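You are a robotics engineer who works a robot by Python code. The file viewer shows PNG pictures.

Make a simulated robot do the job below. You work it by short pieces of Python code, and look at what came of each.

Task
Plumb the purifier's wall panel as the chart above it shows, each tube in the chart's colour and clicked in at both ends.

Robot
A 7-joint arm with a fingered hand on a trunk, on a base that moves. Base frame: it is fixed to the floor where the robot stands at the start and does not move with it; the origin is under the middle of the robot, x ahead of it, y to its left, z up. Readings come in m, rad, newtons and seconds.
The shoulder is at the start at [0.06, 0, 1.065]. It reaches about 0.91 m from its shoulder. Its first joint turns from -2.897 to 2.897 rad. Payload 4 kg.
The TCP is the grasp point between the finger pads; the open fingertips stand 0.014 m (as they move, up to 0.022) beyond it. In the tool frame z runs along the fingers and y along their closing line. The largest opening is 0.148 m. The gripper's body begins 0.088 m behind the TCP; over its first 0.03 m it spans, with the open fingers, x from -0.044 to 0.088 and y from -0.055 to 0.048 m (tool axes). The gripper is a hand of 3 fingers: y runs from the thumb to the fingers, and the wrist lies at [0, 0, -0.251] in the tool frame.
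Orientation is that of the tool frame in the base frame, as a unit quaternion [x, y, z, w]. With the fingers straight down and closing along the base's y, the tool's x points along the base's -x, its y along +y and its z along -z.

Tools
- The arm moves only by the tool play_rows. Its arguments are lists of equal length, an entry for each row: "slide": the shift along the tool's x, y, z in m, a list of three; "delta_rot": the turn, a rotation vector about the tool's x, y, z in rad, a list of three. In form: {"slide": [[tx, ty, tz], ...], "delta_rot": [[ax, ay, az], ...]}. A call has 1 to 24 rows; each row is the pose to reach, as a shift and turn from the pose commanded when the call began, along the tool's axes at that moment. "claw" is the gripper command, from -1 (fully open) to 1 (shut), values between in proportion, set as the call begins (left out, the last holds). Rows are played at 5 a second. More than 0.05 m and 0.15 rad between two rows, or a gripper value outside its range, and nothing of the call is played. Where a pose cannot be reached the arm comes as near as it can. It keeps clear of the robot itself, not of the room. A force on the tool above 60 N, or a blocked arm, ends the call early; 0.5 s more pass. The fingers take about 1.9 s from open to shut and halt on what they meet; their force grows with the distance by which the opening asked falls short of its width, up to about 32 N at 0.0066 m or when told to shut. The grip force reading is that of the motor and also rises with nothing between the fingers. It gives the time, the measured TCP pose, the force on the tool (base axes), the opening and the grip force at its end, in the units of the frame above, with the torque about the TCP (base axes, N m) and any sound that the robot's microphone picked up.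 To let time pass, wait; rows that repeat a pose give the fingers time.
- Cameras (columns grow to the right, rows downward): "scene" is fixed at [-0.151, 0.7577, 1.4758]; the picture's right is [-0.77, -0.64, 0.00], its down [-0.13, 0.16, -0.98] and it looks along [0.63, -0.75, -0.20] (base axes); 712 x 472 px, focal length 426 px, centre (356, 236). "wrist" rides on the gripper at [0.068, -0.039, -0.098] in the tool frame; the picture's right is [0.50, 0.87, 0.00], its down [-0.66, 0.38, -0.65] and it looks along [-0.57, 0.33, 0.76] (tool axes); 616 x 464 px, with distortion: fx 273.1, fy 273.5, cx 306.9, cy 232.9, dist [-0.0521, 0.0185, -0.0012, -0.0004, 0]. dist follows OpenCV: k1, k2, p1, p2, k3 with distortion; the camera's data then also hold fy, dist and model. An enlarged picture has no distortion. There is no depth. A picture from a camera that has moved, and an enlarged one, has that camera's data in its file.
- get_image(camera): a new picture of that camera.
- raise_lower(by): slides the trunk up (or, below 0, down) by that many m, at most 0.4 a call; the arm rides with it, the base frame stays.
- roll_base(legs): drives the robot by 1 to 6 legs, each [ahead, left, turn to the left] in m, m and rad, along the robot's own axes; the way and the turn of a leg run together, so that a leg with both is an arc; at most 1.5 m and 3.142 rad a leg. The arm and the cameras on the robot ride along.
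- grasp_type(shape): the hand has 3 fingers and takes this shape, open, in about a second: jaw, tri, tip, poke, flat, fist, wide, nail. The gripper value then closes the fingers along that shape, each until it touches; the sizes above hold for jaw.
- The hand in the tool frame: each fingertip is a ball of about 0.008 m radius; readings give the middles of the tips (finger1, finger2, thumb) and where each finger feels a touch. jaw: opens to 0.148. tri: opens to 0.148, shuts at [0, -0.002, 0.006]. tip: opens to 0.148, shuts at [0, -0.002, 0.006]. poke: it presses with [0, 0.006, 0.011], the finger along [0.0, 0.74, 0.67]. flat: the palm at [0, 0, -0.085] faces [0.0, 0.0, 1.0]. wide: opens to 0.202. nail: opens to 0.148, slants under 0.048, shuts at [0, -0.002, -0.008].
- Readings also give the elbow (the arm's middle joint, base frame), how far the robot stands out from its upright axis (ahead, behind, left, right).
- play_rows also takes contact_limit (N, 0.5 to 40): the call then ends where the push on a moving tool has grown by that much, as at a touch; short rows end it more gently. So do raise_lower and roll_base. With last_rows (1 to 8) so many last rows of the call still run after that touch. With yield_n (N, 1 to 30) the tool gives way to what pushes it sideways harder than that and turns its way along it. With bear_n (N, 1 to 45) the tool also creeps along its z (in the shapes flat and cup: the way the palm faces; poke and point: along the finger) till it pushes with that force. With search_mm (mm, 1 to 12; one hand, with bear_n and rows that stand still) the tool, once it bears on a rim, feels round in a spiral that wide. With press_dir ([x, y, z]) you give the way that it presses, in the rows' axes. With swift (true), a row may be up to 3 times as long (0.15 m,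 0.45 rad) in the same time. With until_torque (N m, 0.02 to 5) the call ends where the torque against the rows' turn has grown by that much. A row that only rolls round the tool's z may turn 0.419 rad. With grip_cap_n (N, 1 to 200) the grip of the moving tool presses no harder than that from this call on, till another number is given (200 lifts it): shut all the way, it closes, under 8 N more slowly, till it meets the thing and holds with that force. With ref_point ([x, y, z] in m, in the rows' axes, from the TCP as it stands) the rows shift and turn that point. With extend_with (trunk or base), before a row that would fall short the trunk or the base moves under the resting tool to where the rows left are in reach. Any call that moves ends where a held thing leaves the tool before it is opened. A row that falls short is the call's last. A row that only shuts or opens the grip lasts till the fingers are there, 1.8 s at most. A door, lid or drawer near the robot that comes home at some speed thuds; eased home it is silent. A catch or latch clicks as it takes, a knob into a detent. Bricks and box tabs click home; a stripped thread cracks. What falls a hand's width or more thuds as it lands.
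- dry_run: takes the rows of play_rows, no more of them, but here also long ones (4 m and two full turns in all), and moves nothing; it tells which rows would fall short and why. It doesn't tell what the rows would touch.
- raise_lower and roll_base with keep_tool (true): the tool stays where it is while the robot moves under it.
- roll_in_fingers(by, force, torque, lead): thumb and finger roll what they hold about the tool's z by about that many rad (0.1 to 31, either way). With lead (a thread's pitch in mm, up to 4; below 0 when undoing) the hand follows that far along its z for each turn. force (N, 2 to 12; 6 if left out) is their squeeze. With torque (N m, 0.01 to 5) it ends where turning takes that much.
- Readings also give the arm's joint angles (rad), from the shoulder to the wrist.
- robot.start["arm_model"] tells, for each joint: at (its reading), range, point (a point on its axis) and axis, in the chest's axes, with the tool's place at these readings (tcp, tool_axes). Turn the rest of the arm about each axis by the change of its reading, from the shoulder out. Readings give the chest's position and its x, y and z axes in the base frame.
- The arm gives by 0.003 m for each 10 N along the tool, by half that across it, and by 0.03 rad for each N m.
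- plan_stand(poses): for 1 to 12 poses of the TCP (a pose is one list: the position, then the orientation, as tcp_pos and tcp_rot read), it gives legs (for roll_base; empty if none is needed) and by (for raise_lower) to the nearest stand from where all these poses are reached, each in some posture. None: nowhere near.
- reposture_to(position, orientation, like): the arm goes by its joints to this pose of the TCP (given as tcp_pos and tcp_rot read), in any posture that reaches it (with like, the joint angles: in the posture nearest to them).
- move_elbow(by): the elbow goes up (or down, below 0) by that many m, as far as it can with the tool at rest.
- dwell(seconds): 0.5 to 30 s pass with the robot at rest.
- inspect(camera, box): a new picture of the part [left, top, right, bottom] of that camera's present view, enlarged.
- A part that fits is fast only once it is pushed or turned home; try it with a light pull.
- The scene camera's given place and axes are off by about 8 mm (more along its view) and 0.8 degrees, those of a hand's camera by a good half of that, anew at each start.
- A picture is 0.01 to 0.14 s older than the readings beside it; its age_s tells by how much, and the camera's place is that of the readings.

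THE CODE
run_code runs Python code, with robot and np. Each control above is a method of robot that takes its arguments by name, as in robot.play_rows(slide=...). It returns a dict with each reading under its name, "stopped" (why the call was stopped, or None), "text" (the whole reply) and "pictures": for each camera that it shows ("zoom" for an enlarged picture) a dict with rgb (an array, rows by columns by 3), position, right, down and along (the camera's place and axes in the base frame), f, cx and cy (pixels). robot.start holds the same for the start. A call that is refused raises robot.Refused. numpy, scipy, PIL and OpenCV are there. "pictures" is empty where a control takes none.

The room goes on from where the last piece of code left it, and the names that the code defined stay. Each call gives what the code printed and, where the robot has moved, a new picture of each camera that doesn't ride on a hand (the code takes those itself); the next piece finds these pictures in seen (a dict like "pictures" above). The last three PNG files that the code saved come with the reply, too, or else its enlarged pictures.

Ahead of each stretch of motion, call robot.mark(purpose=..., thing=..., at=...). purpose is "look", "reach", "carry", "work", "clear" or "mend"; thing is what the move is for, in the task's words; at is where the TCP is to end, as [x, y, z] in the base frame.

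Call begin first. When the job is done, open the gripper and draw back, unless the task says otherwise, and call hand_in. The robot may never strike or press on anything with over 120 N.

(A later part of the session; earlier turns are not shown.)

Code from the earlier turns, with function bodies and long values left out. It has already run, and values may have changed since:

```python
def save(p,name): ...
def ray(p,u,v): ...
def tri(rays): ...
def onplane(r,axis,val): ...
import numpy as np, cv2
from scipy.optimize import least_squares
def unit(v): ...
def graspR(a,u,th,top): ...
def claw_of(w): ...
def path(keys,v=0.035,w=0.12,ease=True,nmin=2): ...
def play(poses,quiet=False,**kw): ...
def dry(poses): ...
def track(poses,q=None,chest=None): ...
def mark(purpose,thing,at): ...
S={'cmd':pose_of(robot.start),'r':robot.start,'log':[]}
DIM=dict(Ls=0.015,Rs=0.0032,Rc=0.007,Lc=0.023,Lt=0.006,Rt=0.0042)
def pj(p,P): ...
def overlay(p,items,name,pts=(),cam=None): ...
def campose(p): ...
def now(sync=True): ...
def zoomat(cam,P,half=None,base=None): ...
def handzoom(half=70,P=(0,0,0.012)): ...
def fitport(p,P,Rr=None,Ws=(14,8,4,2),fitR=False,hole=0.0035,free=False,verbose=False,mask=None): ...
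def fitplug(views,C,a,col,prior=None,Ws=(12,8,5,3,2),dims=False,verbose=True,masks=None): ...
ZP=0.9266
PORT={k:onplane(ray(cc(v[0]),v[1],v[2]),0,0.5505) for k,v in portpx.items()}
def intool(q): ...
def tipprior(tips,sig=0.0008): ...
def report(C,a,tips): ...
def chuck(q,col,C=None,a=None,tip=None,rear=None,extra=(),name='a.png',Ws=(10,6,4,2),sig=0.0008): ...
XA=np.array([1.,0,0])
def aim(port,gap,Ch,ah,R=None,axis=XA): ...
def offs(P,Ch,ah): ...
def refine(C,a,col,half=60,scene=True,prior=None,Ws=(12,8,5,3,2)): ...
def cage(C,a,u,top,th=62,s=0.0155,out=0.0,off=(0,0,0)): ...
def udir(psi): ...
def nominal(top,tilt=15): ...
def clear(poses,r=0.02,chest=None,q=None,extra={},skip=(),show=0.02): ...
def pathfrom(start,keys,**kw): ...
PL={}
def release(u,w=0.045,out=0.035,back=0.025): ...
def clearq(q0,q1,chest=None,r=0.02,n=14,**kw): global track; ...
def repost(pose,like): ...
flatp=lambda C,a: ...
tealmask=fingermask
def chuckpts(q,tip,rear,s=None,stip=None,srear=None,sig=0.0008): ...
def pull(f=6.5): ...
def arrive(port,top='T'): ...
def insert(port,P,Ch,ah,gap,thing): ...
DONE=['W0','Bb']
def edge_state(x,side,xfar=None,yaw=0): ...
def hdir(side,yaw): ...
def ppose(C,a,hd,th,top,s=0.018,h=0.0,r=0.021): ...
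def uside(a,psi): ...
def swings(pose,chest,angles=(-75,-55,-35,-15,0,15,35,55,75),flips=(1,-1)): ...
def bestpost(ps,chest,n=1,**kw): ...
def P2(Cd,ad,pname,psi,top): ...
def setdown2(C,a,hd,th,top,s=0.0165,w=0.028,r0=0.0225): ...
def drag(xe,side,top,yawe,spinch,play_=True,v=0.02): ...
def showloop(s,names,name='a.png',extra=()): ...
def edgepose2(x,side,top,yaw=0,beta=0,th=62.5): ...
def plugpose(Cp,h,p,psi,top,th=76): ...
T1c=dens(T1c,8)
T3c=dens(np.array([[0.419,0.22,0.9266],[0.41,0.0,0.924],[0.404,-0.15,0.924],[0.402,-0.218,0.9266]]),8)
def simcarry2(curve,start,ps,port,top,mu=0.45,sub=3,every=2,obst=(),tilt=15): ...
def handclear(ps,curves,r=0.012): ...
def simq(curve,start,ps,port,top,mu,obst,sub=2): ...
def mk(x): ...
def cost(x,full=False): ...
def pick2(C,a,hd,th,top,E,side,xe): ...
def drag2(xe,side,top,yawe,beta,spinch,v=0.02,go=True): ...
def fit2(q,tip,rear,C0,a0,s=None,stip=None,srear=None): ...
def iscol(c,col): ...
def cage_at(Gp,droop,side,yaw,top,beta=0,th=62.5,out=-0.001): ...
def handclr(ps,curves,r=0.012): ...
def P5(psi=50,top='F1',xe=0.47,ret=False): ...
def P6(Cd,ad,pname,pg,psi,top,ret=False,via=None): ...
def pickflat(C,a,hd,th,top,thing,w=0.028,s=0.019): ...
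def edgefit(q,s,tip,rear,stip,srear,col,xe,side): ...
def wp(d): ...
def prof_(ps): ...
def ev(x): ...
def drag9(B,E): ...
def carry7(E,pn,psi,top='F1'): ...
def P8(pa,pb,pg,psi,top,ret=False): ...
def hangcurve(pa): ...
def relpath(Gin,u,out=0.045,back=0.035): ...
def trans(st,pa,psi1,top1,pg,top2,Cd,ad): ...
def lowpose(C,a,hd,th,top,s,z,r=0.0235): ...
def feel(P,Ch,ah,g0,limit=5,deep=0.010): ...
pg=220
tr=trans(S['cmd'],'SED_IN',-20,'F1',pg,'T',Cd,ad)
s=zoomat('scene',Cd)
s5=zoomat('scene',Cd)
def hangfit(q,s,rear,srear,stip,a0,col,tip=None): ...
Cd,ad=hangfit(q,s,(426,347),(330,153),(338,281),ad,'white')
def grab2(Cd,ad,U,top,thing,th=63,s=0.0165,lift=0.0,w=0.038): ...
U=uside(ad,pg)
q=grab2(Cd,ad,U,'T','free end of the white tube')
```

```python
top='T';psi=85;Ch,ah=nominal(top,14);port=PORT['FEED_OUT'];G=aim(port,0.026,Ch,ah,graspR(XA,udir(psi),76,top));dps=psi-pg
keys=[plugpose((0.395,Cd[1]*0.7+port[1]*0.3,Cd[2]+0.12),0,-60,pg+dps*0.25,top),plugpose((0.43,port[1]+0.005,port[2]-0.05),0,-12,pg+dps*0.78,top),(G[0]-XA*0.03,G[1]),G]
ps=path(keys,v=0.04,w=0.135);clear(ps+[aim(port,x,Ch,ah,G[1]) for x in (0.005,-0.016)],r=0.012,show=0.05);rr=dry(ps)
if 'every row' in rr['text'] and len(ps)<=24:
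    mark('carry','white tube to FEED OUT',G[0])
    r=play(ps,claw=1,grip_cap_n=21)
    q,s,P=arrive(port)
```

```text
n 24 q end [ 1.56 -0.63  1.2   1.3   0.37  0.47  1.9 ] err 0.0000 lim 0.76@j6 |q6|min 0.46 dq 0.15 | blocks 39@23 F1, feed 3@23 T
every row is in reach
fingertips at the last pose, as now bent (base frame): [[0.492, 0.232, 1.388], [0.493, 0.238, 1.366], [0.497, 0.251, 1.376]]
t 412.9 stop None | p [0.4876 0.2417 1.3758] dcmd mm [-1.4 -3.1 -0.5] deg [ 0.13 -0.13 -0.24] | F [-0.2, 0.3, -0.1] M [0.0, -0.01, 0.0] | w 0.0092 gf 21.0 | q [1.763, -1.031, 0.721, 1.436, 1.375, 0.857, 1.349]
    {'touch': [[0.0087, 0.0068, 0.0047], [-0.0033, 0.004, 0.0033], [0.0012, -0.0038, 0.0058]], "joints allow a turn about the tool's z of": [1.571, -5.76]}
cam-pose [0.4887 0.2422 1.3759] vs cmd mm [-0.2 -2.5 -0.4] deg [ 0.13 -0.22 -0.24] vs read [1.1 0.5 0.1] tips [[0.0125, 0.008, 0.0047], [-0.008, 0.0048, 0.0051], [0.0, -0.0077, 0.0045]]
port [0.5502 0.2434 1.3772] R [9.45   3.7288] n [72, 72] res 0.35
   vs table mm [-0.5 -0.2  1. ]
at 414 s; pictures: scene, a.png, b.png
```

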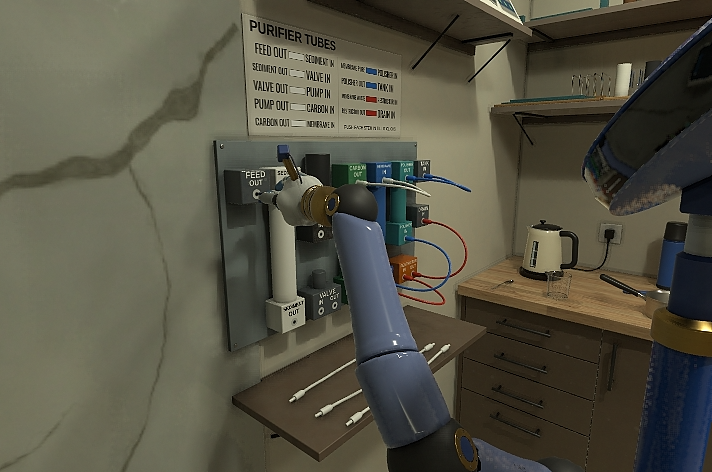

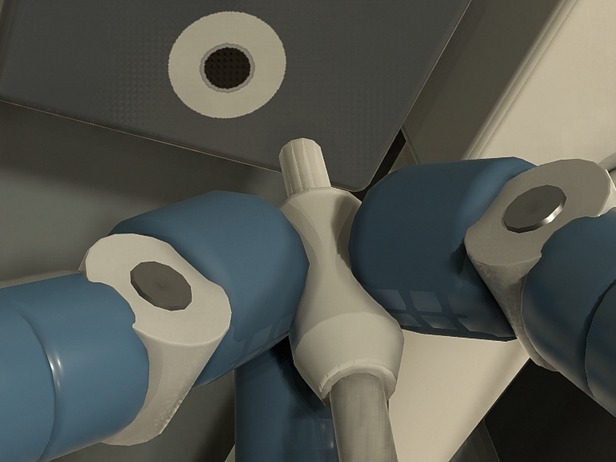

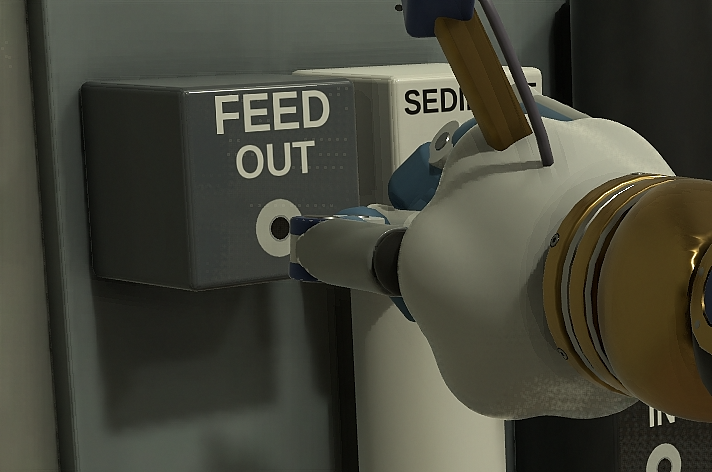

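```python
WTHR=70
def measure1(col,tip,rear):
    q,s=S['q'];P=S['P'];C,a=chuckpts(q,tip,rear);C2,a2=chuck(q,col,C,a,Ws=(5,3,2))
    t1=C+a*DIM['Ls'];t2=C2+a2*DIM['Ls'];print('   outline vs points: tip mm',np.round((t2-t1)*1e3,1),'deg',round(np.degrees(np.arccos(min(1,a@a2))),1))
    if np.linalg.norm(t2-t1)<0.004: a=unit(a+2*a2);C=(t1+2*t2)/3-a*DIM['Ls']
    overlay(intool(q),[(C,a)],'a.png');d=offs(P,C,a);return P,C,a,-d[0]
P,Ch,ah,gap=measure1('white',(301,152),(360,384));print(P,Ch,ah,gap)
```

```text
pts res [-0.1  0.  -0.3  0.1 -0.6  0.   0.6  0.1 -0.5]
   tilt from z 13.6 toward az -79 | s [18.9 18.7 16.1] dist [10.5 11.  11.5] tip [ 0.0044 -0.0043  0.038 ]
C [ 0.004  -0.0008  0.0214] a [ 0.0515 -0.2356  0.9705] n [98] med res [0.34]
   tilt from z 14.0 toward az -78 | s [17.8 17.7 15. ] dist [10.5 11.2 11.1] tip [ 0.0048 -0.0046  0.0368]
   outline vs points: tip mm [ 0.4 -0.3 -1.2] deg 0.5
tip-port mm [-24.3  -6.4   3.1] axis deg (left,up) [-0.9  3. ]
[0.5502 0.2434 1.3772] [ 0.0039 -0.0008  0.0218] [ 0.049 -0.234  0.971] 0.02432537247630595
at 414 s; pictures: a.png
```

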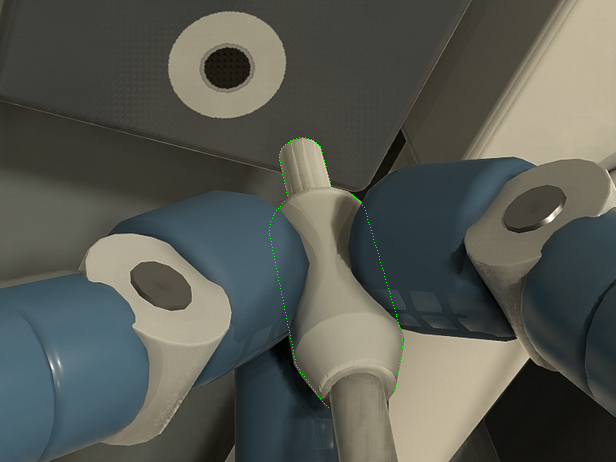

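```python
ok=insert(PORT['FEED_OUT'],P+[0.0004,0,0.0002],Ch,ah,gap,'push the white stem into FEED OUT till it clicks')
```

```text
t 417.7 stop stopped in row 12: the force on the tool changed by as much as was asked; the commanded pose now lies on the row's line, as far along as the tool got | p [0.5201 0.2501 1.3735] dcmd mm [0. 0. 0.] deg [0. 0. 0.] | F [-1.3, -0.2, -2.5] M [0.01, 0.0, -0.04] | w 0.01 gf 21.2 | q [1.85, -0.986, 0.794, 1.297, 1.344, 0.888, 1.412]
    {'touch': [[0.0079, 0.0052, 0.0042], [-0.0028, 0.0039, 0.0048], [0.0015, -0.0041, 0.0058]], "joints allow a turn about the tool's z of": [1.571, -5.76], 'stopped in row 12': "the force on the tool changed by as much as was asked; the commanded pose now lies on the row's line, as far along as the tool got"}
cam-pose [0.5201 0.251  1.3758] vs cmd mm [0.  0.9 2.3] deg [ 0.13 -0.08  0.05] vs read [0.  0.9 2.3] tips [[0.0119, 0.0074, 0.0053], [-0.008, 0.0048, 0.0051], [-0.0003, -0.0094, 0.0041]]
tip-port mm [7.  3.  0.9] axis deg (left,up) [0.1 0.1]
t 419.8 stop None | p [0.5265 0.2491 1.3757] dcmd mm [-10.7  -1.9  -0.1] deg [-0.14  0.01 -0.23] | F [-23.9, -0.1, -8.5] M [0.01, 0.1, -0.15] | w 0.0113 gf 21.0 | q [1.88, -0.979, 0.817, 1.262, 1.339, 0.883, 1.433]
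    {'touch': [[0.0076, 0.0067, 0.0041], [-0.0044, 0.0042, 0.0037], [0.0008, -0.0029, 0.0043]], "joints allow a turn about the tool's z of": [1.571, -5.585]}
t 420.6 stop None | p [0.5269 0.2496 1.3768] dcmd mm [-14.3  -1.4   1. ] deg [-0.16 -0.14 -0.39] | F [-28.5, 1.0, -7.6] M [-0.02, 0.08, -0.12] | w 0.012 gf 21.1 | q [1.887, -0.981, 0.82, 1.255, 1.337, 0.881, 1.44]
    {'touch': [[0.0068, 0.0085, 0.004], [-0.0047, 0.0038, 0.0042], [0.0006, -0.0018, 0.0032]], "joints allow a turn about the tool's z of": [1.571, -5.585]}
cam-pose [0.5282 0.2506 1.3773] vs cmd mm [-13.   -0.4   1.4] deg [-0.11 -0.1  -0.32] vs read [1.3 1.  0.5] tips [[0.0107, 0.0109, 0.0045], [-0.0081, 0.0045, 0.0036], [0.0003, -0.0061, 0.0032]]
tip-port mm [15.4  2.4  2.7] axis deg (left,up) [-0.3  0.2]
NO SNAP
at 421 s; pictures: scene, a.png, b.png
```

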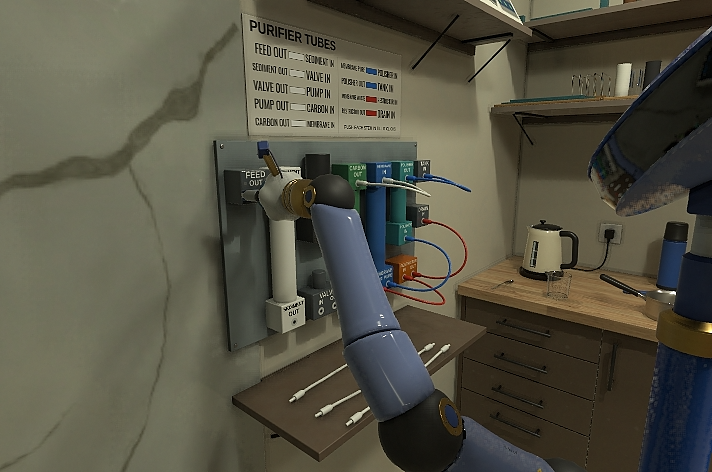

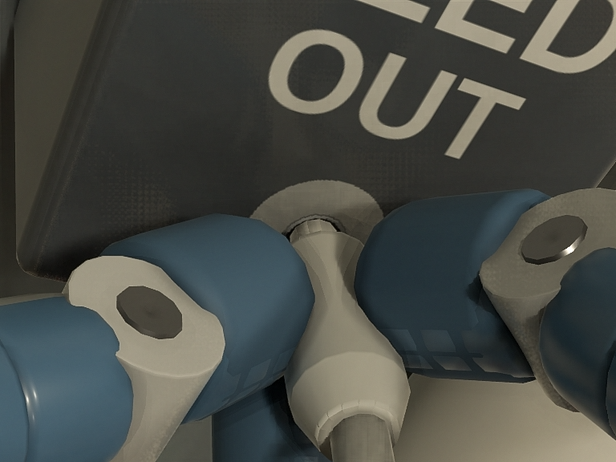

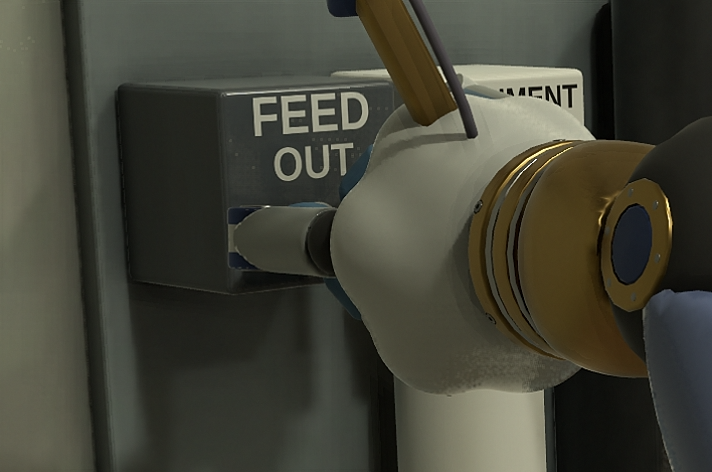

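```python
p,R=S['cmd'];tg=p+np.array([-0.0145,-0.001,-0.002])
mark('mend','white stem bound half-way in FEED OUT',tg)
r=play([(p+(tg-p)*k,R) for k in (0.4,0.8,1,1,1,1)])
now(False);q=handzoom(60,(0.003,0,0.018));save(q,'b.png')
print(r['fingertips'])
```

```text
t 421.9 stop None | p [0.5268 0.2476 1.3738] dcmd mm [ 0.1 -2.4 -0. ] deg [-0.07 -0.09  0.02] | F [0.8, 0.3, 2.3] M [-0.01, -0.07, 0.0] | w 0.0113 gf 21.5 | q [1.859, -0.979, 0.817, 1.286, 1.342, 0.869, 1.414]
    {'mean force': [0.69, 0.61, 2.51], 'touch': [[0.0068, 0.0075, 0.004], [-0.0038, 0.0031, 0.0042], [0.0003, -0.0031, 0.0041]], "joints allow a turn about the tool's z of": [1.571, -5.585]}
cam-pose [0.527  0.2488 1.3745] vs cmd mm [ 0.3 -1.2  0.7] deg [-0.14 -0.24 -0.07] vs read [0.2 1.2 0.7] tips [[0.0113, 0.0111, 0.004], [-0.0089, 0.0028, 0.005], [0.0002, -0.0072, 0.0032]]
[[0.0113, 0.0111, 0.004], [-0.0089, 0.0028, 0.005], [0.0002, -0.0072, 0.0032]]
at 422 s; pictures: scene, b.png
```

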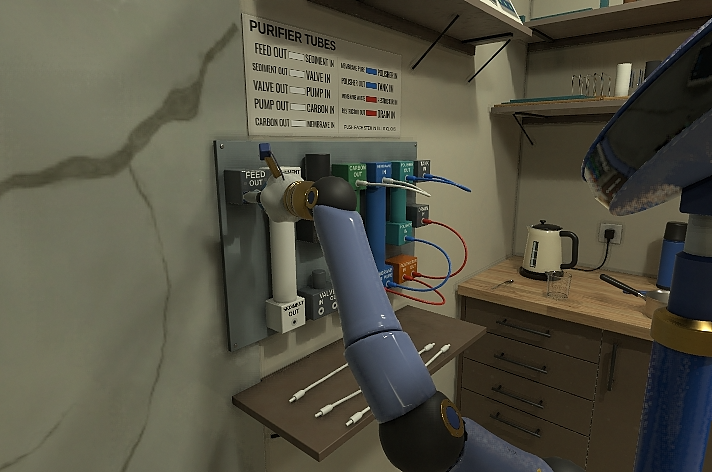

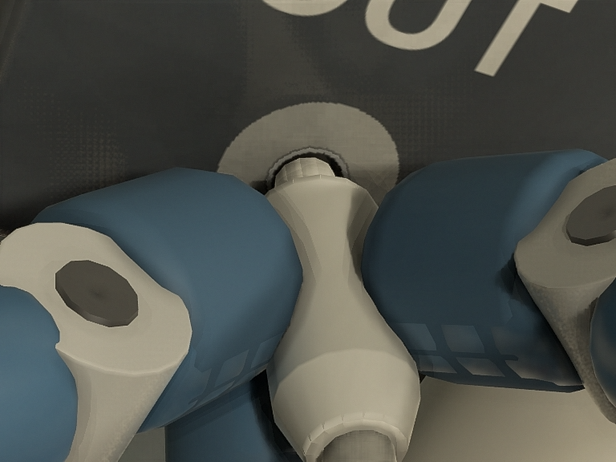

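```python
fm=tealmask(q,5)
def pm(E_): return fm(E_)|((E_[:,1]>160)&(E_[:,0]>262)&(E_[:,0]<385))
Pn,Rs,n_=fitport(q,S['P']+[0,0.001,0.0005],Rr=0.00945,hole=0.0037,Ws=(14,8,4,2),mask=pm,verbose=True);print(S['P'])
t_=intool(q);tips=np.array(S['r']['fingertips']);pr=tipprior(tips,0.0008);p,R=campose(S['w']);Pt=R.T@(Pn-p)
def pr2(C_,a_):
    d=Pt-C_;d=d-a_*(d@a_);return pr(C_,a_)+list(d/0.0007)
for C_i in (Ch+[0,0.001,-0.004],Ch+[0,0.002,-0.006]):
    C2,a2,_=fitplug([t_],C_i,ah,'white',prior=pr2,masks=[tealmask(q)],Ws=(14,10,6,4,2));report(C2,a2,tips);offs(Pn,C2,a2)
overlay(t_,[(C2,a2)],'a.png',pts=[tuple(pj(q,Pn)[0])])
```

```text
port [0.5502 0.2442 1.3785] R [9.4514 3.4304] n [33, 18] res 0.17
[0.5502 0.2434 1.3772]
C [0.004  0.0001 0.0184] a [ 0.0672 -0.1989  0.9777] n [103] med res [0.5]
   tilt from z 12.1 toward az -71 | s [15.8 14.5 13.6] dist [11.5 12.  10.6] tip [ 0.0051 -0.0031  0.0339]
tip-port mm [10.7 -0.6 -0.8] axis deg (left,up) [-2.1  1.2]
C [0.004  0.0001 0.0184] a [ 0.067  -0.1987  0.9778] n [103] med res [0.5]
   tilt from z 12.1 toward az -71 | s [15.8 14.5 13.6] dist [11.5 12.  10.5] tip [ 0.0051 -0.0031  0.0339]
tip-port mm [10.7 -0.6 -0.8] axis deg (left,up) [-2.1  1.2]
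at 422 s; pictures: a.png
```

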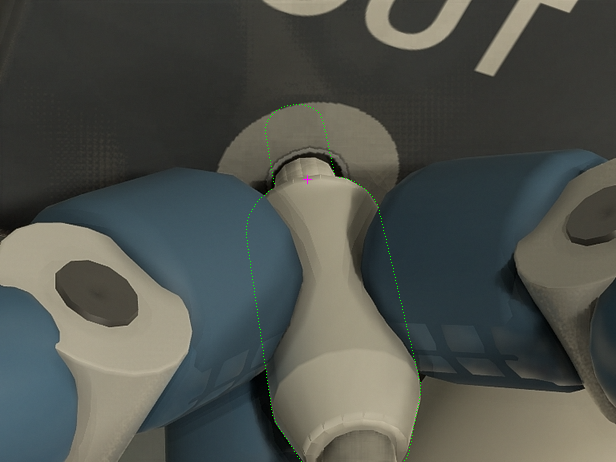

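```python
p,R=S['cmd'];mark('work','push the white stem into FEED OUT till it clicks',p+XA*0.0053)
ps=[(p+np.array([0.0135,0.0004,-0.0008])*k,R) for k in np.linspace(0.15,1,7)]
r=play(ps,contact_limit=26)
now(False);q=handzoom(60,(0.003,0,0.018));save(q,'b.png')
```

```text
t 423.7 stop None | p [0.5334 0.2478 1.3746] dcmd mm [-6.8 -2.6  1.6] deg [-0.25 -0.23 -0.14] | F [-12.0, -0.4, 0.8] M [0.04, -0.01, 0.0] | w 0.0114 gf 21.1 | q [1.887, -0.976, 0.838, 1.258, 1.339, 0.864, 1.431]
    {'touch': [[0.0075, 0.0084, 0.0045], [-0.0041, 0.0037, 0.0038], [-0.0003, -0.0021, 0.0041]], "joints allow a turn about the tool's z of": [1.571, -5.585], 'heard': 'snap'}
cam-pose [0.5333 0.2489 1.3737] vs cmd mm [-6.8 -1.5  0.6] deg [-0.08 -0.25 -0.25] vs read [-0.1  1.1 -0.9] tips [[0.0113, 0.0111, 0.004], [-0.0089, 0.0028, 0.005], [0.0002, -0.0072, 0.0032]]
at 424 s; pictures: scene, b.png
```

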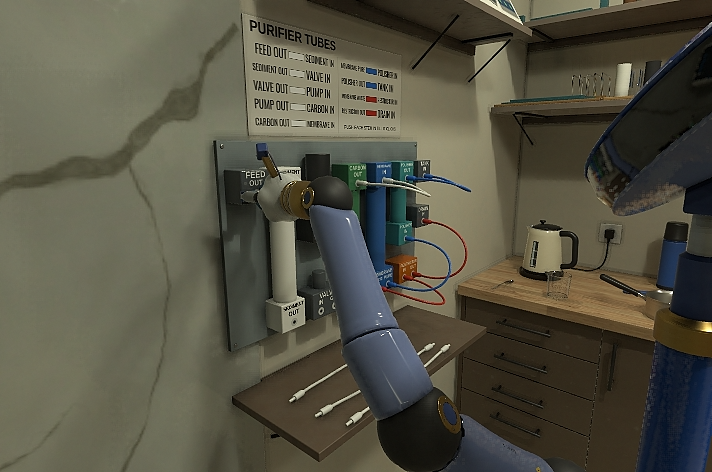

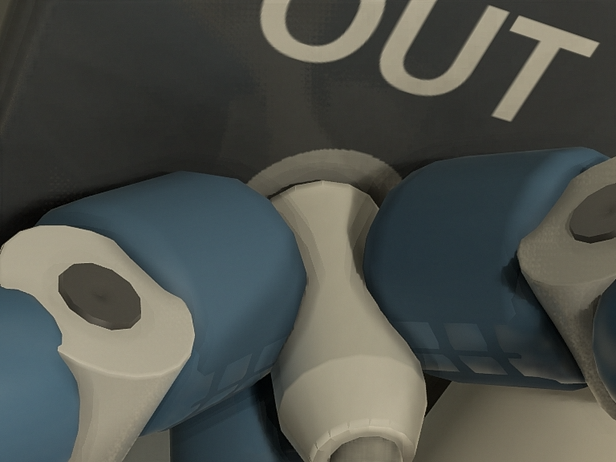

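```python
r=pull(5.5);now(False);q=handzoom(60,(0.003,0,0.018));save(q,'a.png')
if r['mean force'][0]>4.5:
    release(udir(80),out=0.05,back=0.04);DONE.append('Wa');now()
    s=zoomat('scene',[0.5,0.2,1.37],80);save(s,'b.png');save(S['w'],'c.png')
```

```text
t 425.0 stop None | p [0.5317 0.247  1.3715] dcmd mm [ 2.1 -3.4 -1.5] deg [-0.07 -0.09  0.02] | F [6.0, -0.5, 4.3] M [0.02, -0.09, 0.08] | w 0.0101 gf 21.9 | q [1.869, -0.974, 0.833, 1.274, 1.337, 0.86, 1.419]
    {'mean force': [5.17, 0.66, 4.0], 'touch': [[0.0082, 0.0072, 0.0034], [-0.0042, 0.0023, 0.0051], [0.0005, -0.0024, 0.0045]], "joints allow a turn about the tool's z of": [1.571, -5.585]}
   moved back mm 1.7
cam-pose [0.5316 0.2491 1.3741] vs cmd mm [ 2.  -1.3  1.1] deg [-0.09 -0.   -0.04] vs read [-0.1  2.1  2.6] tips [[0.0104, 0.0102, 0.0053], [-0.0089, 0.0028, 0.005], [0.0005, -0.0085, 0.0045]]
t 426.9 stop None | p [0.4876 0.2958 1.3808] dcmd mm [ 1.  -3.8 -0.9] deg [-0.23 -0.07 -0.14] | F [0.2, 0.1, -0.4] M [0.01, -0.01, -0.01] | w 0.0462 gf 0.1 | q [1.773, -1.035, 0.71, 1.269, 1.276, 0.96, 1.527]
    {"joints allow a turn about the tool's z of": [1.396, -5.76]}
cam-pose [0.4873 0.2985 1.3812] vs cmd mm [ 0.7 -1.1 -0.5] deg [-0.1  -0.03 -0.05] vs read [-0.3  2.7  0.4] tips [[0.0268, 0.0158, 0.0059], [-0.0267, 0.0152, 0.0053], [0.0005, -0.0302, 0.0063]]
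at 427 s; pictures: scene, a.png, b.png, c.png
```

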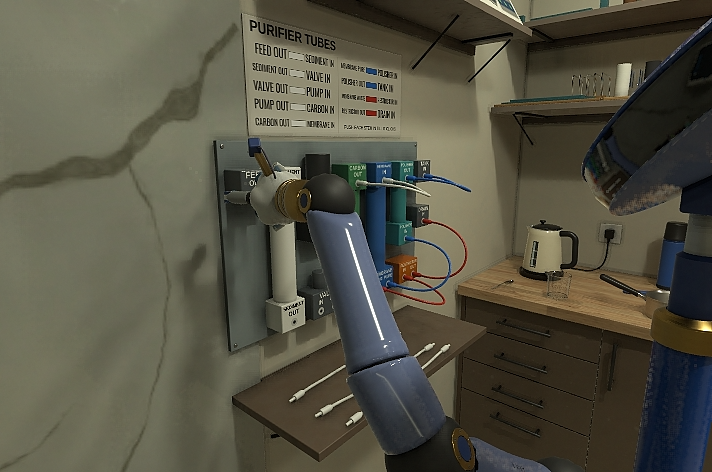

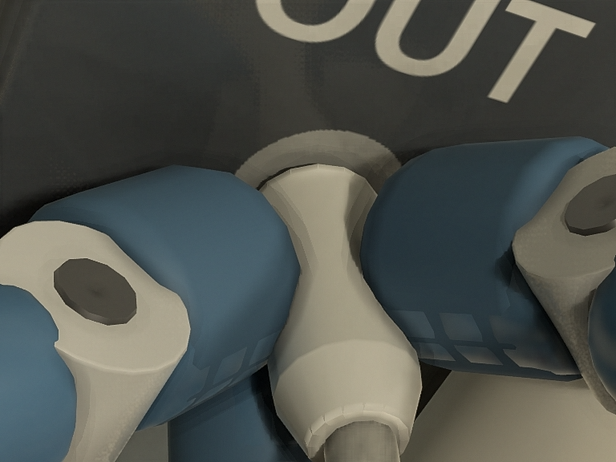

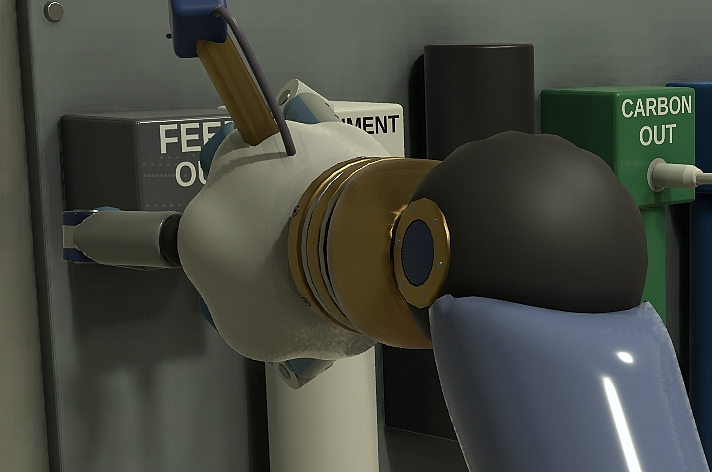

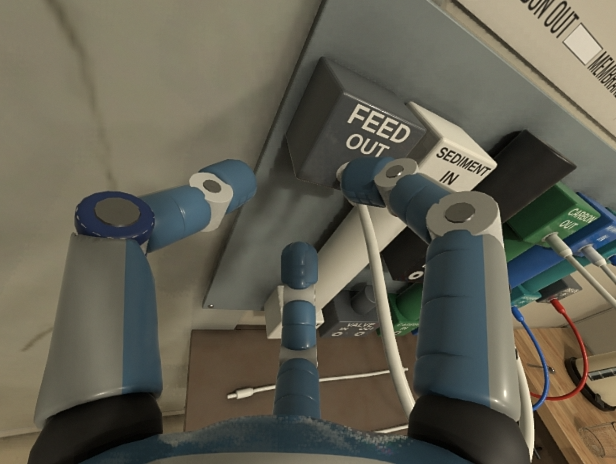

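```python
s=zoomat('scene',[0.48,0.2,0.93]);WTHR=70
C7,a7,_=fitplug([s],[0.497,0.208,ZP],unit([-0.1,1,0]),'white',prior=flatp,Ws=(4,4,4,3,2));overlay(s,[(C7,a7),PL['T3L']],'a.png')
ch0=np.array(S['r']['chest position']);print(ch0)
def carry9(E,pn,psi,top='F1',xk=0.50):
    Ch,ah=nominal(top,14);port=PORT[pn];G=aim(port,0.026,Ch,ah,graspR(XA,udir(psi),76,top))
    keys=[(E[0]+[0.0,0.015,0.12],E[1]),plugpose((xk,0.33,1.17),65,0,psi*0.2,top),plugpose((0.50,port[1]+0.08,1.22),25,0,psi*0.7,top),G]
    return pathfrom(E,keys,v=0.04,w=0.125),[aim(port,g,Ch,ah,G[1]) for g in (0.005,-0.016)]
E7=edgepose2(0.487,1,'F1',0,0,th=61.5);hd7=hdir(1,8);pk=pick2(C7,a7,hd7,50,'F1',E7,1,0.487);curve=edge_state(0.487,1,xfar=0.512)[2]
for psi in (-20,10,35):
    c1,c2=carry9(E7,'PUMP_OUT',psi)
    for sc,an,q_ in bestpost(pk+c1+c2,ch0,n=2,flips=(1,),angles=(-35,-25,-15,0,15)):
        print(psi,round(sc,2),an,end='');clear(pk+c1+c2,r=0.013,q=q_,show=0.035)
for mu in (0.3,0.5): t=simcarry2(curve,E7,c1,'PUMP_OUT','F1',mu=mu,obst={'T1':T1c,'T3':T3c})
```

```text
C [0.4978 0.2079 0.9266] a [-0.2656  0.9641 -0.0005] n [41] med res [0.73]
[-0.0851  0.1308  0.9402]
-20 0.49 15  n 34 q end [-0.01 -0.06 -0.38  1.6   1.02  0.53  0.32] err 0.0001 lim 0.51@j6 |q6|min 0.52 dq 0.16 | shelf 4@0 T, blocks 3@33 F1, Wa 30@25 cam
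-20 0.49 0  n 34 q end [ 0.4  -0.06 -0.    1.6   1.06  0.55  0.29] err 0.0001 lim 0.64@j6 |q6|min 0.55 dq 0.14 | shelf 4@0 T, blocks 3@33 F1, Wa 30@25 cam
10 0.49 15  n 34 q end [ 0.1  -0.09 -0.2   1.62  0.7   0.37  0.12] err 0.0001 lim 0.51@j6 |q6|min 0.37 dq 0.17 | shelf 4@0 T, blocks 3@33 F1, Wa 27@32 cam
10 0.49 0  n 34 q end [ 0.47 -0.09  0.14  1.62  0.79  0.39  0.06] err 0.0001 lim 0.64@j6 |q6|min 0.39 dq 0.14 | shelf 4@0 T, blocks 3@33 F1, Wa 27@32 cam
35 0.49 -25  n 34 q end [ 1.44 -0.24  0.98  1.68  1.16  0.4  -0.56] err 0.0001 lim 0.72@j4 |q6|min 0.40 dq 0.16 | shelf 4@0 T, blocks 3@33 F1
35 0.49 -15  n 34 q end [ 1.04 -0.15  0.69  1.68  0.87  0.3  -0.37] err 0.0001 lim 0.72@j4 |q6|min 0.30 dq 0.14 | shelf 4@0 T, blocks 3@33 F1
   mu 0.3 tip [[0.51, -0.05, 0.92], [0.51, -0.03, 0.92], [0.51, -0.01, 0.92], [0.5, -0.01, 0.92], [0.5, -0.01, 0.92], [0.5, -0.01, 0.92], [0.5, -0.02, 0.92], [0.48, -0.02, 0.92], [0.41, -0.03, 0.92], [0.35, -0.0, 0.92], [0.36, 0.02, 0.93]] rest C [0.37  0.019 0.938] a [-0.15  0.   -0.99] {'T1': (0.005, 18), 'T3': (0.006, 16)}
   mu 0.5 tip [[0.51, -0.05, 0.92], [0.51, -0.03, 0.92], [0.51, -0.01, 0.92], [0.5, -0.01, 0.92], [0.5, -0.01, 0.92], [0.5, -0.01, 0.92], [0.5, -0.01, 0.92], [0.5, -0.01, 0.92], [0.45, -0.01, 0.92], [0.4, -0.01, 0.92], [0.37, 0.01, 0.92]] rest C [0.372 0.018 0.938] a [-0.13 -0.01 -0.99] {'T1': (0.014, 21), 'T3': (0.005, 18)}
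at 427 s; pictures: a.png
```

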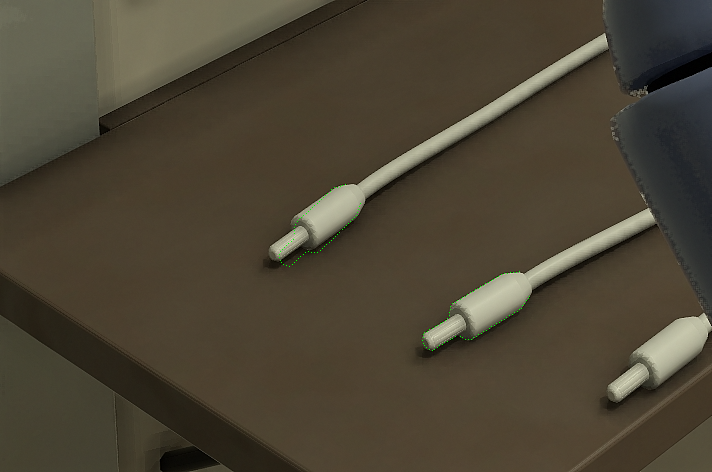

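```python
A_=onplane(ray(s,273,255),2,ZP);B_=onplane(ray(s,360,189),2,ZP);print(A_,B_,np.linalg.norm(A_-B_));a7=unit(A_-B_);C7=(A_+B_)/2+a7*0.007
C7,a7,_=fitplug([s],C7,a7,'white',prior=flatp,Ws=(2,2));overlay(s,[(C7,a7)],'a.png')
hd7=hdir(1,2);Bpre=ppose(C7,a7,hd7,50,'F1',h=0.02);q=np.array(S['r']['joint angles'])
qB=swings(Bpre,ch0,angles=(-5,),flips=(1,))[0][1];clear([Bpre],r=0.026,q=qB,show=0.04)
for via in (plugpose((0.47,0.33,1.12),35,-35,-10,'F1'),plugpose((0.47,0.36,1.15),20,-20,-20,'F1')):
    back=pathfrom(Bpre,[(Bpre[0]+[0,0.01,0.05],Bpre[1]),via],v=0.03);qv=track(back,qB,ch0)[-1,:7]
    Pq=clearq(q,qv,r=0.03,n=16,show=0.08);print(np.round(Pq[::3],3).tolist())
keysA=[plugpose((0.47,0.38,1.30),5,-10,-35,'F1'),plugpose((0.47,0.33,1.12),40,-40,-15,'F1'),(Bpre[0]+[0,0.01,0.04],Bpre[1]),Bpre]
a1=path(keysA,v=0.04,w=0.13);q1=clear(a1,r=0.028,show=0.05);print(np.round(track(a1)[::2,:7],2))
```

```text
[0.4991 0.2238 0.9266] [0.5065 0.1744 0.9266] 0.04998135596512497
C [0.5012 0.2073 0.9265] a [-0.12    0.9928  0.0018] n [73] med res [0.26]
  n 1 q end [ 0.33  0.61  0.13  1.31  0.78  1.47 -0.89] err 0.0001 lim 0.54@j6 |q6|min 1.47 dq 0.00 | shelf 19@0 T, blocks 6@0 wrist
  n 16 q end [-0.08  0.01  0.17  1.53  0.34  0.95  0.73] err 0.0000 lim 0.43@j2 |q6|min 0.95 dq 0.12 | feed 53@0 F1, Wa -12@12 palm
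[[0.487, 0.297, 1.381], [0.391, 0.28, 1.438], [0.362, 0.232, 1.434], [0.392, 0.209, 1.373], [0.44, 0.241, 1.267], [0.457, 0.321, 1.132]]
  n 16 q end [ 0.2  -0.16  0.54  1.77  0.27  0.53  1.21] err 0.0000 lim 0.43@j2 |q6|min 0.53 dq 0.10 | feed 53@0 F1, Wa -11@8 F2
[[0.487, 0.297, 1.381], [0.42, 0.273, 1.417], [0.402, 0.241, 1.404], [0.42, 0.235, 1.35], [0.448, 0.274, 1.264], [0.453, 0.353, 1.158]]
  n 21 q end [ 2.81 -0.83  2.11  1.31  1.4   1.91 -1.11] err 0.0000 lim 0.05@j1 |q6|min 0.98 dq 0.18 | shelf 18@20 T, blocks 6@20 wrist, Wa -15@11 wrist
[[ 1.74 -1.02  0.72  1.29  1.29  0.98  1.49]
 [ 1.6  -0.94  0.78  1.38  1.34  1.05  1.29]
 [ 1.52 -0.85  0.86  1.44  1.37  1.15  1.07]
 [ 1.51 -0.75  0.95  1.48  1.36  1.25  0.85]
 [ 1.59 -0.65  1.09  1.47  1.3   1.35  0.62]
 [ 1.72 -0.57  1.27  1.48  1.24  1.42  0.35]
 [ 1.93 -0.5   1.5   1.5   1.22  1.48  0.02]
 [ 2.22 -0.51  1.74  1.5   1.26  1.57 -0.33]
 [ 2.51 -0.59  1.93  1.44  1.33  1.72 -0.66]
 [ 2.74 -0.74  2.08  1.33  1.38  1.87 -0.97]
 [ 2.81 -0.83  2.11  1.31  1.4   1.91 -1.11]]
at 427 s; pictures: a.png
```

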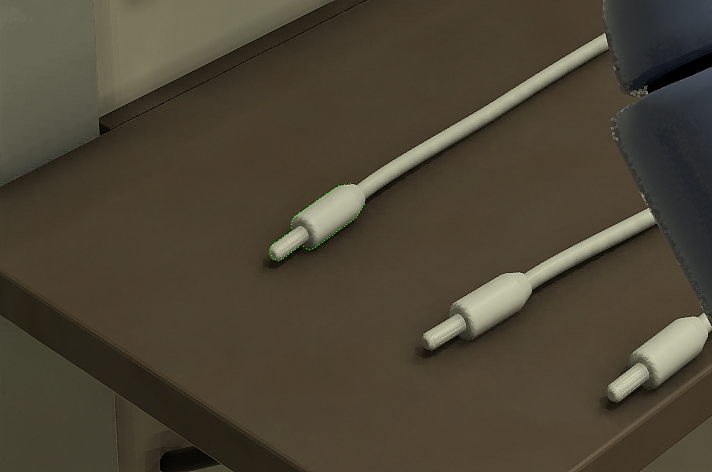

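```python
hd7=hdir(1,6);Bpre=ppose(C7,a7,hd7,50,'F1',h=0.02);qB=swings(Bpre,ch0,angles=(-5,),flips=(1,))[0][1];clear([Bpre],r=0.026,q=qB,show=0.04)
for W1,via in ((plugpose((0.48,0.35,1.17),5,-10,-30,'F1'),plugpose((0.48,0.29,1.03),50,-35,-10,'F1')),(plugpose((0.48,0.34,1.19),0,-5,-30,'F1'),plugpose((0.48,0.28,1.04),40,-30,-10,'F1'))):
    a1=path([(S['cmd'][0]+[0,0.03,-0.03],S['cmd'][1]),W1],v=0.04,w=0.13);q1=clear(a1,r=0.028,show=0.08)
    back=pathfrom(Bpre,[(Bpre[0]+[0,0.01,0.03],Bpre[1]),via],v=0.03);qv=track(back,qB,ch0)[-1,:7];clear(back,r=0.028,q=qB,show=0.08)
    Pq=clearq(q1,qv,r=0.03,n=16,show=0.08);print(np.round(Pq[::3],3).tolist())
```

```text
n 1 q end [ 0.34  0.57  0.14  1.38  0.8   1.4  -0.87] err 0.0001 lim 0.61@j6 |q6|min 1.40 dq 0.00 | shelf 19@0 T, blocks 19@0 wrist
  n 7 q end [ 1.39 -1.    0.93  1.87  1.56  0.96  0.81] err 0.0000 lim 0.37@j2 |q6|min 0.92 dq 0.15 | feed 54@0 F1, Wa 35@1 F1
  n 8 q end [0.06 0.11 0.1  1.69 0.67 0.95 0.08] err 0.0000 lim 0.61@j6 |q6|min 0.95 dq 0.17 | shelf 30@0 F2, wall 62@0 F2, panel 69@0 F2, blocks 23@0 palm, Wa 59@7 wrist
  n 16 q end [0.06 0.11 0.1  1.69 0.67 0.95 0.08] err 0.0000 lim 0.47@j2 |q6|min 0.95 dq 0.09 | blocks 71@15 F2, Wa 17@8 F1
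[[0.461, 0.348, 1.174], [0.41, 0.339, 1.24], [0.395, 0.303, 1.259], [0.414, 0.272, 1.227], [0.447, 0.263, 1.151], [0.47, 0.278, 1.042]]
  n 7 q end [ 1.39 -1.07  0.89  1.89  1.58  0.89  0.87] err 0.0000 lim 0.35@j2 |q6|min 0.88 dq 0.14 | feed 54@0 F1, Wa 34@2 F1
  n 9 q end [0.1  0.01 0.14 1.83 0.74 0.78 0.14] err 0.0000 lim 0.62@j6 |q6|min 0.78 dq 0.17 | shelf 31@0 F2, wall 63@0 F2, panel 69@0 F2, blocks 24@0 palm, Wa 74@8 wrist
  n 16 q end [0.1  0.01 0.14 1.83 0.74 0.78 0.14] err 0.0000 lim 0.40@j2 |q6|min 0.78 dq 0.09 | Wa 6@7 F1
[[0.46, 0.339, 1.193], [0.411, 0.325, 1.251], [0.397, 0.289, 1.265], [0.414, 0.259, 1.231], [0.445, 0.252, 1.156], [0.467, 0.269, 1.051]]
at 427 s; pictures: none, as the robot has not moved
```

```python
W1,via=plugpose((0.485,0.37,1.15),8,-10,-30,'F1'),plugpose((0.48,0.29,1.03),50,-35,-10,'F1')
a1=path([(S['cmd'][0]+[0,0.035,-0.03],S['cmd'][1]),W1],v=0.04,w=0.13)
back=pathfrom(Bpre,[(Bpre[0]+[0,0.01,0.03],Bpre[1]),via],v=0.03);qv=track(back,qB,ch0)[-1,:7]
mark('reach','white tube for PUMP OUT - CARBON IN',Bpre[0])
play(a1,claw=claw_of(0.032))
Pq=clearq(np.array(S['r']['joint angles']),qv,r=0.03,n=16,show=0.08)
repost(via,qv)
ps=path([(Bpre[0]+[0,0.01,0.03],Bpre[1]),Bpre],w=0.13);clear(ps,r=0.026,show=0.04)
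play(ps);now();WTHR=70
C,a=refine(C7,a7,'white',scene=False,prior=flatp);print(C7,a7);save(S['w'],'b.png')
```

```text
t 428.9 stop None | p [0.4639 0.3655 1.1532] dcmd mm [-2.  -1.2 -1.3] deg [-0.04 -0.08 -0.01] | F [-0.2, 0.5, -0.3] M [0.02, 0.0, -0.01] | w 0.0307 gf 0.0 | q [1.386, -1.019, 0.976, 1.908, 1.651, 0.962, 0.74]
    {"joints allow a turn about the tool's z of": [2.269, -3.84]}
  n 16 q end [0.06 0.11 0.1  1.69 0.67 0.95 0.08] err 0.0000 lim 0.45@j2 |q6|min 0.95 dq 0.09 | blocks 72@15 F2, Wa 25@9 palm
t 432.0 stop None | p [0.4706 0.2777 1.0426] dcmd mm [ 0.5 -0.2  0.2] deg [ 0.04  0.05 -0.23] | F [-0.8, -0.3, 0.7] M [-0.01, 0.01, 0.02] | w 0.0308 gf 0.0 | q [0.093, 0.117, 0.145, 1.686, 0.656, 0.953, 0.094]
  n 8 q end [ 0.35  0.56  0.16  1.38  0.8   1.4  -0.86] err 0.0000 lim 0.61@j6 |q6|min 0.98 dq 0.18 | shelf 19@7 T, blocks 19@7 wrist
t 433.9 stop None | p [0.5043 0.192  0.9603] dcmd mm [0.7 0.  0. ] deg [0.01 0.15 0.02] | F [0.0, 0.2, 0.5] M [0.01, 0.0, 0.0] | w 0.0308 gf 0.0 | q [0.328, 0.565, 0.122, 1.381, 0.813, 1.407, -0.867]
    {"joints allow a turn about the tool's z of": [4.014, -2.269]}
cam-pose [0.5027 0.1928 0.9624] vs cmd mm [-0.9  0.9  2.2] deg [ 0.01  0.25 -0.14] vs read [-1.6  0.8  2.1] tips [[0.0208, 0.0118, 0.0059], [-0.0213, 0.0121, 0.0054], [-0.0007, -0.0244, 0.0062]]
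C [0.5    0.2075 0.9277] a [-0.1171  0.9931  0.0045] n [189] med res [0.14]
[0.5012 0.2073 0.9265] [-0.12    0.9928  0.0018]
at 434 s; pictures: scene, a.png, b.png
```

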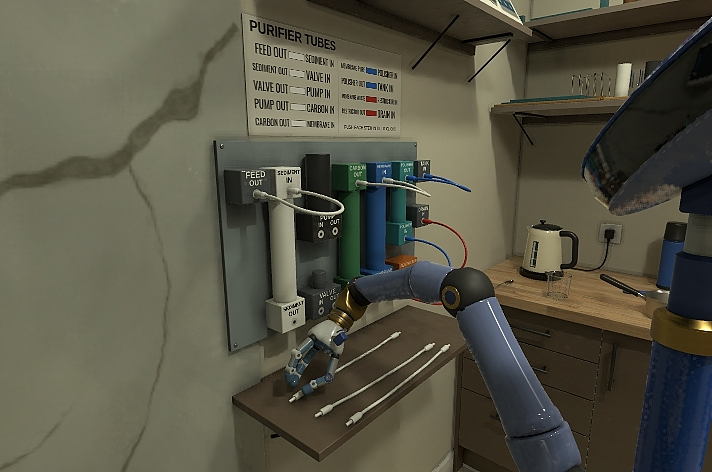

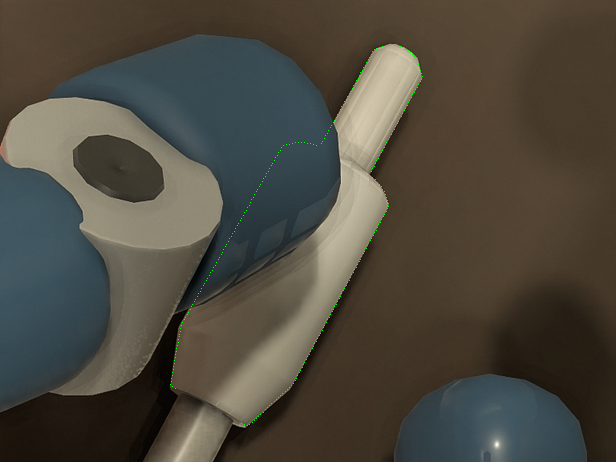

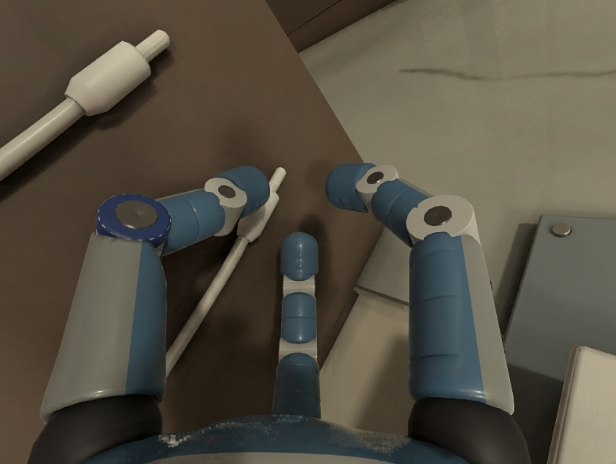

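```python
sp=pickflat(C,a,hdir(1,4),50,'F1','white tube for PUMP OUT - CARBON IN',s=0.0185);print(sp)
```

```text
t 435.8 stop stopped in row 6: the force on the tool changed by as much as was asked; the commanded pose now lies on the row's line, as far along as the tool got | p [0.5029 0.1914 0.9423] dcmd mm [0. 0. 0.] deg [0. 0. 0.] | F [-0.6, 0.1, 1.9] M [-0.01, 0.05, -0.03] | w 0.0265 gf 0.1 | q [0.33, 0.604, 0.127, 1.377, 0.799, 1.407, -0.913]
    {'touch': [None, None, [-0.0049, -0.0228, 0.015]], "joints allow a turn about the tool's z of": [4.014, -3.142], 'stopped in row 6': "the force on the tool changed by as much as was asked; the commanded pose now lies on the row's line, as far along as the tool got"}
cam-pose [0.5028 0.1927 0.9426] vs cmd mm [-0.1  1.3  0.3] deg [ 0.08 -0.05  0.13] vs read [-0.1  1.3  0.3] tips [[0.0189, 0.0112, 0.0052], [-0.0195, 0.0108, 0.0057], [-0.0003, -0.0208, 0.006]]
z [0.9561 0.9301 0.9307] side [-0.0047 -0.0193  0.0169] s [-0.0028  0.0216  0.0139]
   r 0.0215 sink 0.0039
t 437.0 stop None | p [0.5032 0.1908 0.9374] dcmd mm [ 0.4 -1.9 -1.3] deg [ 0.03 -0.05 -0.07] | F [-0.9, 0.1, 2.6] M [-0.01, 0.01, -0.01] | w 0.0129 gf 4.4 | q [0.332, 0.607, 0.129, 1.384, 0.801, 1.4, -0.92]
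    {'mean force': [-1.34, -0.04, 2.62], 'touch': [None, [-0.0101, 0.0024, 0.0054], [-0.0032, -0.0112, 0.0106]], "joints allow a turn about the tool's z of": [4.014, -3.142]}
cam-pose [0.5016 0.1921 0.9383] vs cmd mm [-1.2 -0.6 -0.4] deg [ 0.08  0.04 -0.09] vs read [-1.6  1.3  0.9] tips [[0.006, 0.0037, 0.0038], [-0.0112, 0.008, 0.0061], [0.0001, -0.0142, 0.005]]
z [0.9413 0.93   0.9298] side [-0.0014 -0.0123  0.0125] s [0.0082 0.0168 0.0138]
0.01532040242085823
at 437 s; pictures: scene, a.png
```

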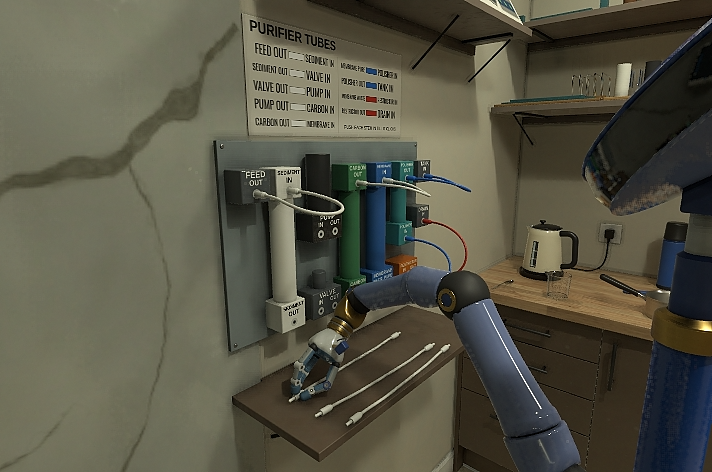

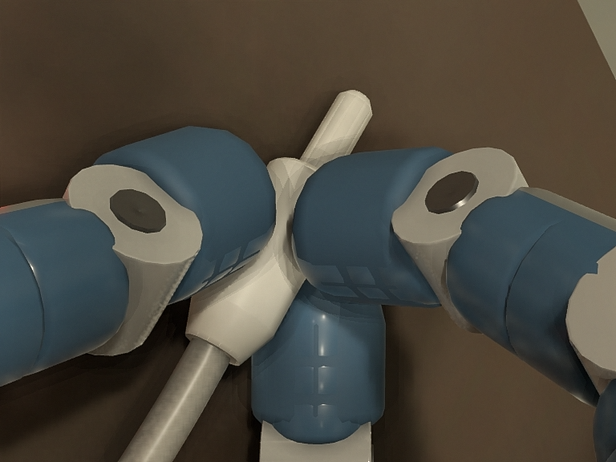

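```python
q,s=drag2(0.49,1,'F1',0,0,sp-0.002,v=0.026)
```

```text
n 9 q end [-0.    0.57  0.17  1.45  0.69  1.12 -0.69] err 0.0001 lim 0.62@j6 |q6|min 1.12 dq 0.05 | shelf 7@0 F2, blocks 13@8 wrist
t 439.3 stop None | p [0.4908 0.3544 0.9078] dcmd mm [ 0.8 -1.5 -0.8] deg [ 0.32 -0.48 -0.05] | F [-0.3, -0.5, -0.1] M [-0.04, 0.01, 0.02] | w 0.011 gf 3.2 | q [0.01, 0.571, 0.185, 1.459, 0.691, 1.108, -0.7]
    {"joints allow a turn about the tool's z of": [3.84, -3.316]}
t 440.2 stop None | p [0.4909 0.3544 0.9029] dcmd mm [ 0.9 -1.5 -0.7] deg [ 0.15 -0.48 -0.15] | F [-0.9, -0.9, 0.1] M [0.02, 0.01, 0.0] | w 0.0333 gf 0.0 | q [0.01, 0.576, 0.187, 1.466, 0.695, 1.096, -0.709]
    {'mean force': [-0.05, 0.23, -0.01], "joints allow a turn about the tool's z of": [3.84, -3.316]}
cam-pose [0.4896 0.3557 0.9027] vs cmd mm [-0.4 -0.2 -0.9] deg [ 0.26 -0.39 -0.22] vs read [-1.3  1.3 -0.2] tips [[0.0212, 0.012, 0.006], [-0.0217, 0.012, 0.0051], [0.0006, -0.0249, 0.0058]]
at 440 s; pictures: scene, a.png, b.png
```

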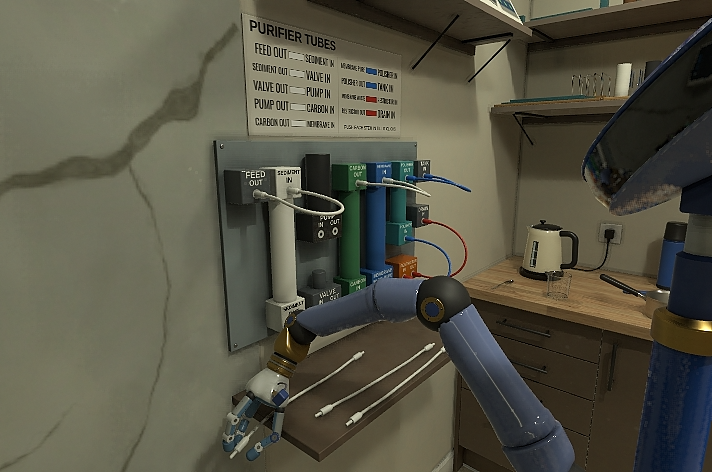

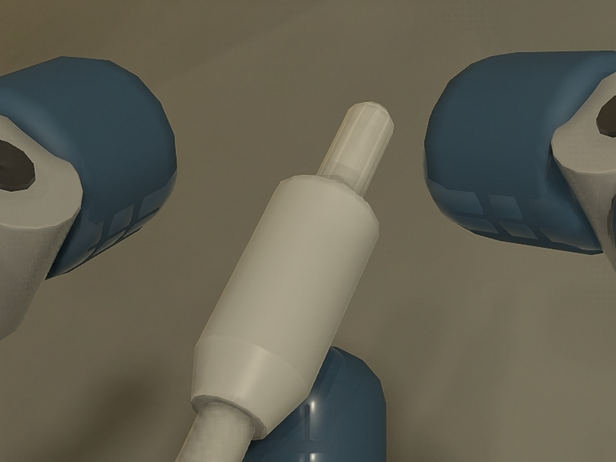

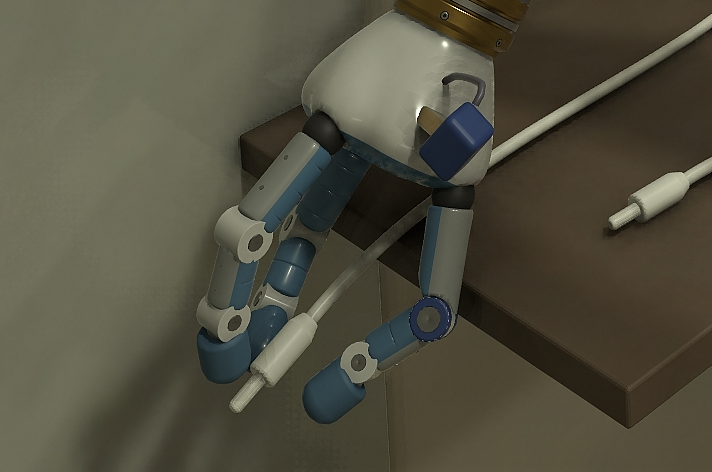

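```python
C,a,dr,yw=edgefit(q,s,(370,113),(228,414),(235,408),(308,319),'white',0.49,1)
g=cage_at(C-a*0.015,dr,1,0,'F1',th=61);print(g[0]-S['cmd'][0]);clear([g],r=0.024)
```

```text
[0.487  0.3667 0.8973] [-0.0775  0.9247 -0.3726]
C [0.4873 0.3664 0.8974] a [-0.07    0.9244 -0.3749] n [242, 26] med res [0.23, 1.5]
droop 22.015697960605948 yaw -4.333008753072277
[-0.0012 -0.0067  0.0033]
  n 1 q end [-0.    0.56  0.17  1.46  0.66  1.12 -0.68] err 0.0000 lim 0.89@j6 |q6|min 1.12 dq 0.00 | shelf 4@0 T, blocks 14@0 wrist
at 440 s; pictures: a.png, b.png
```

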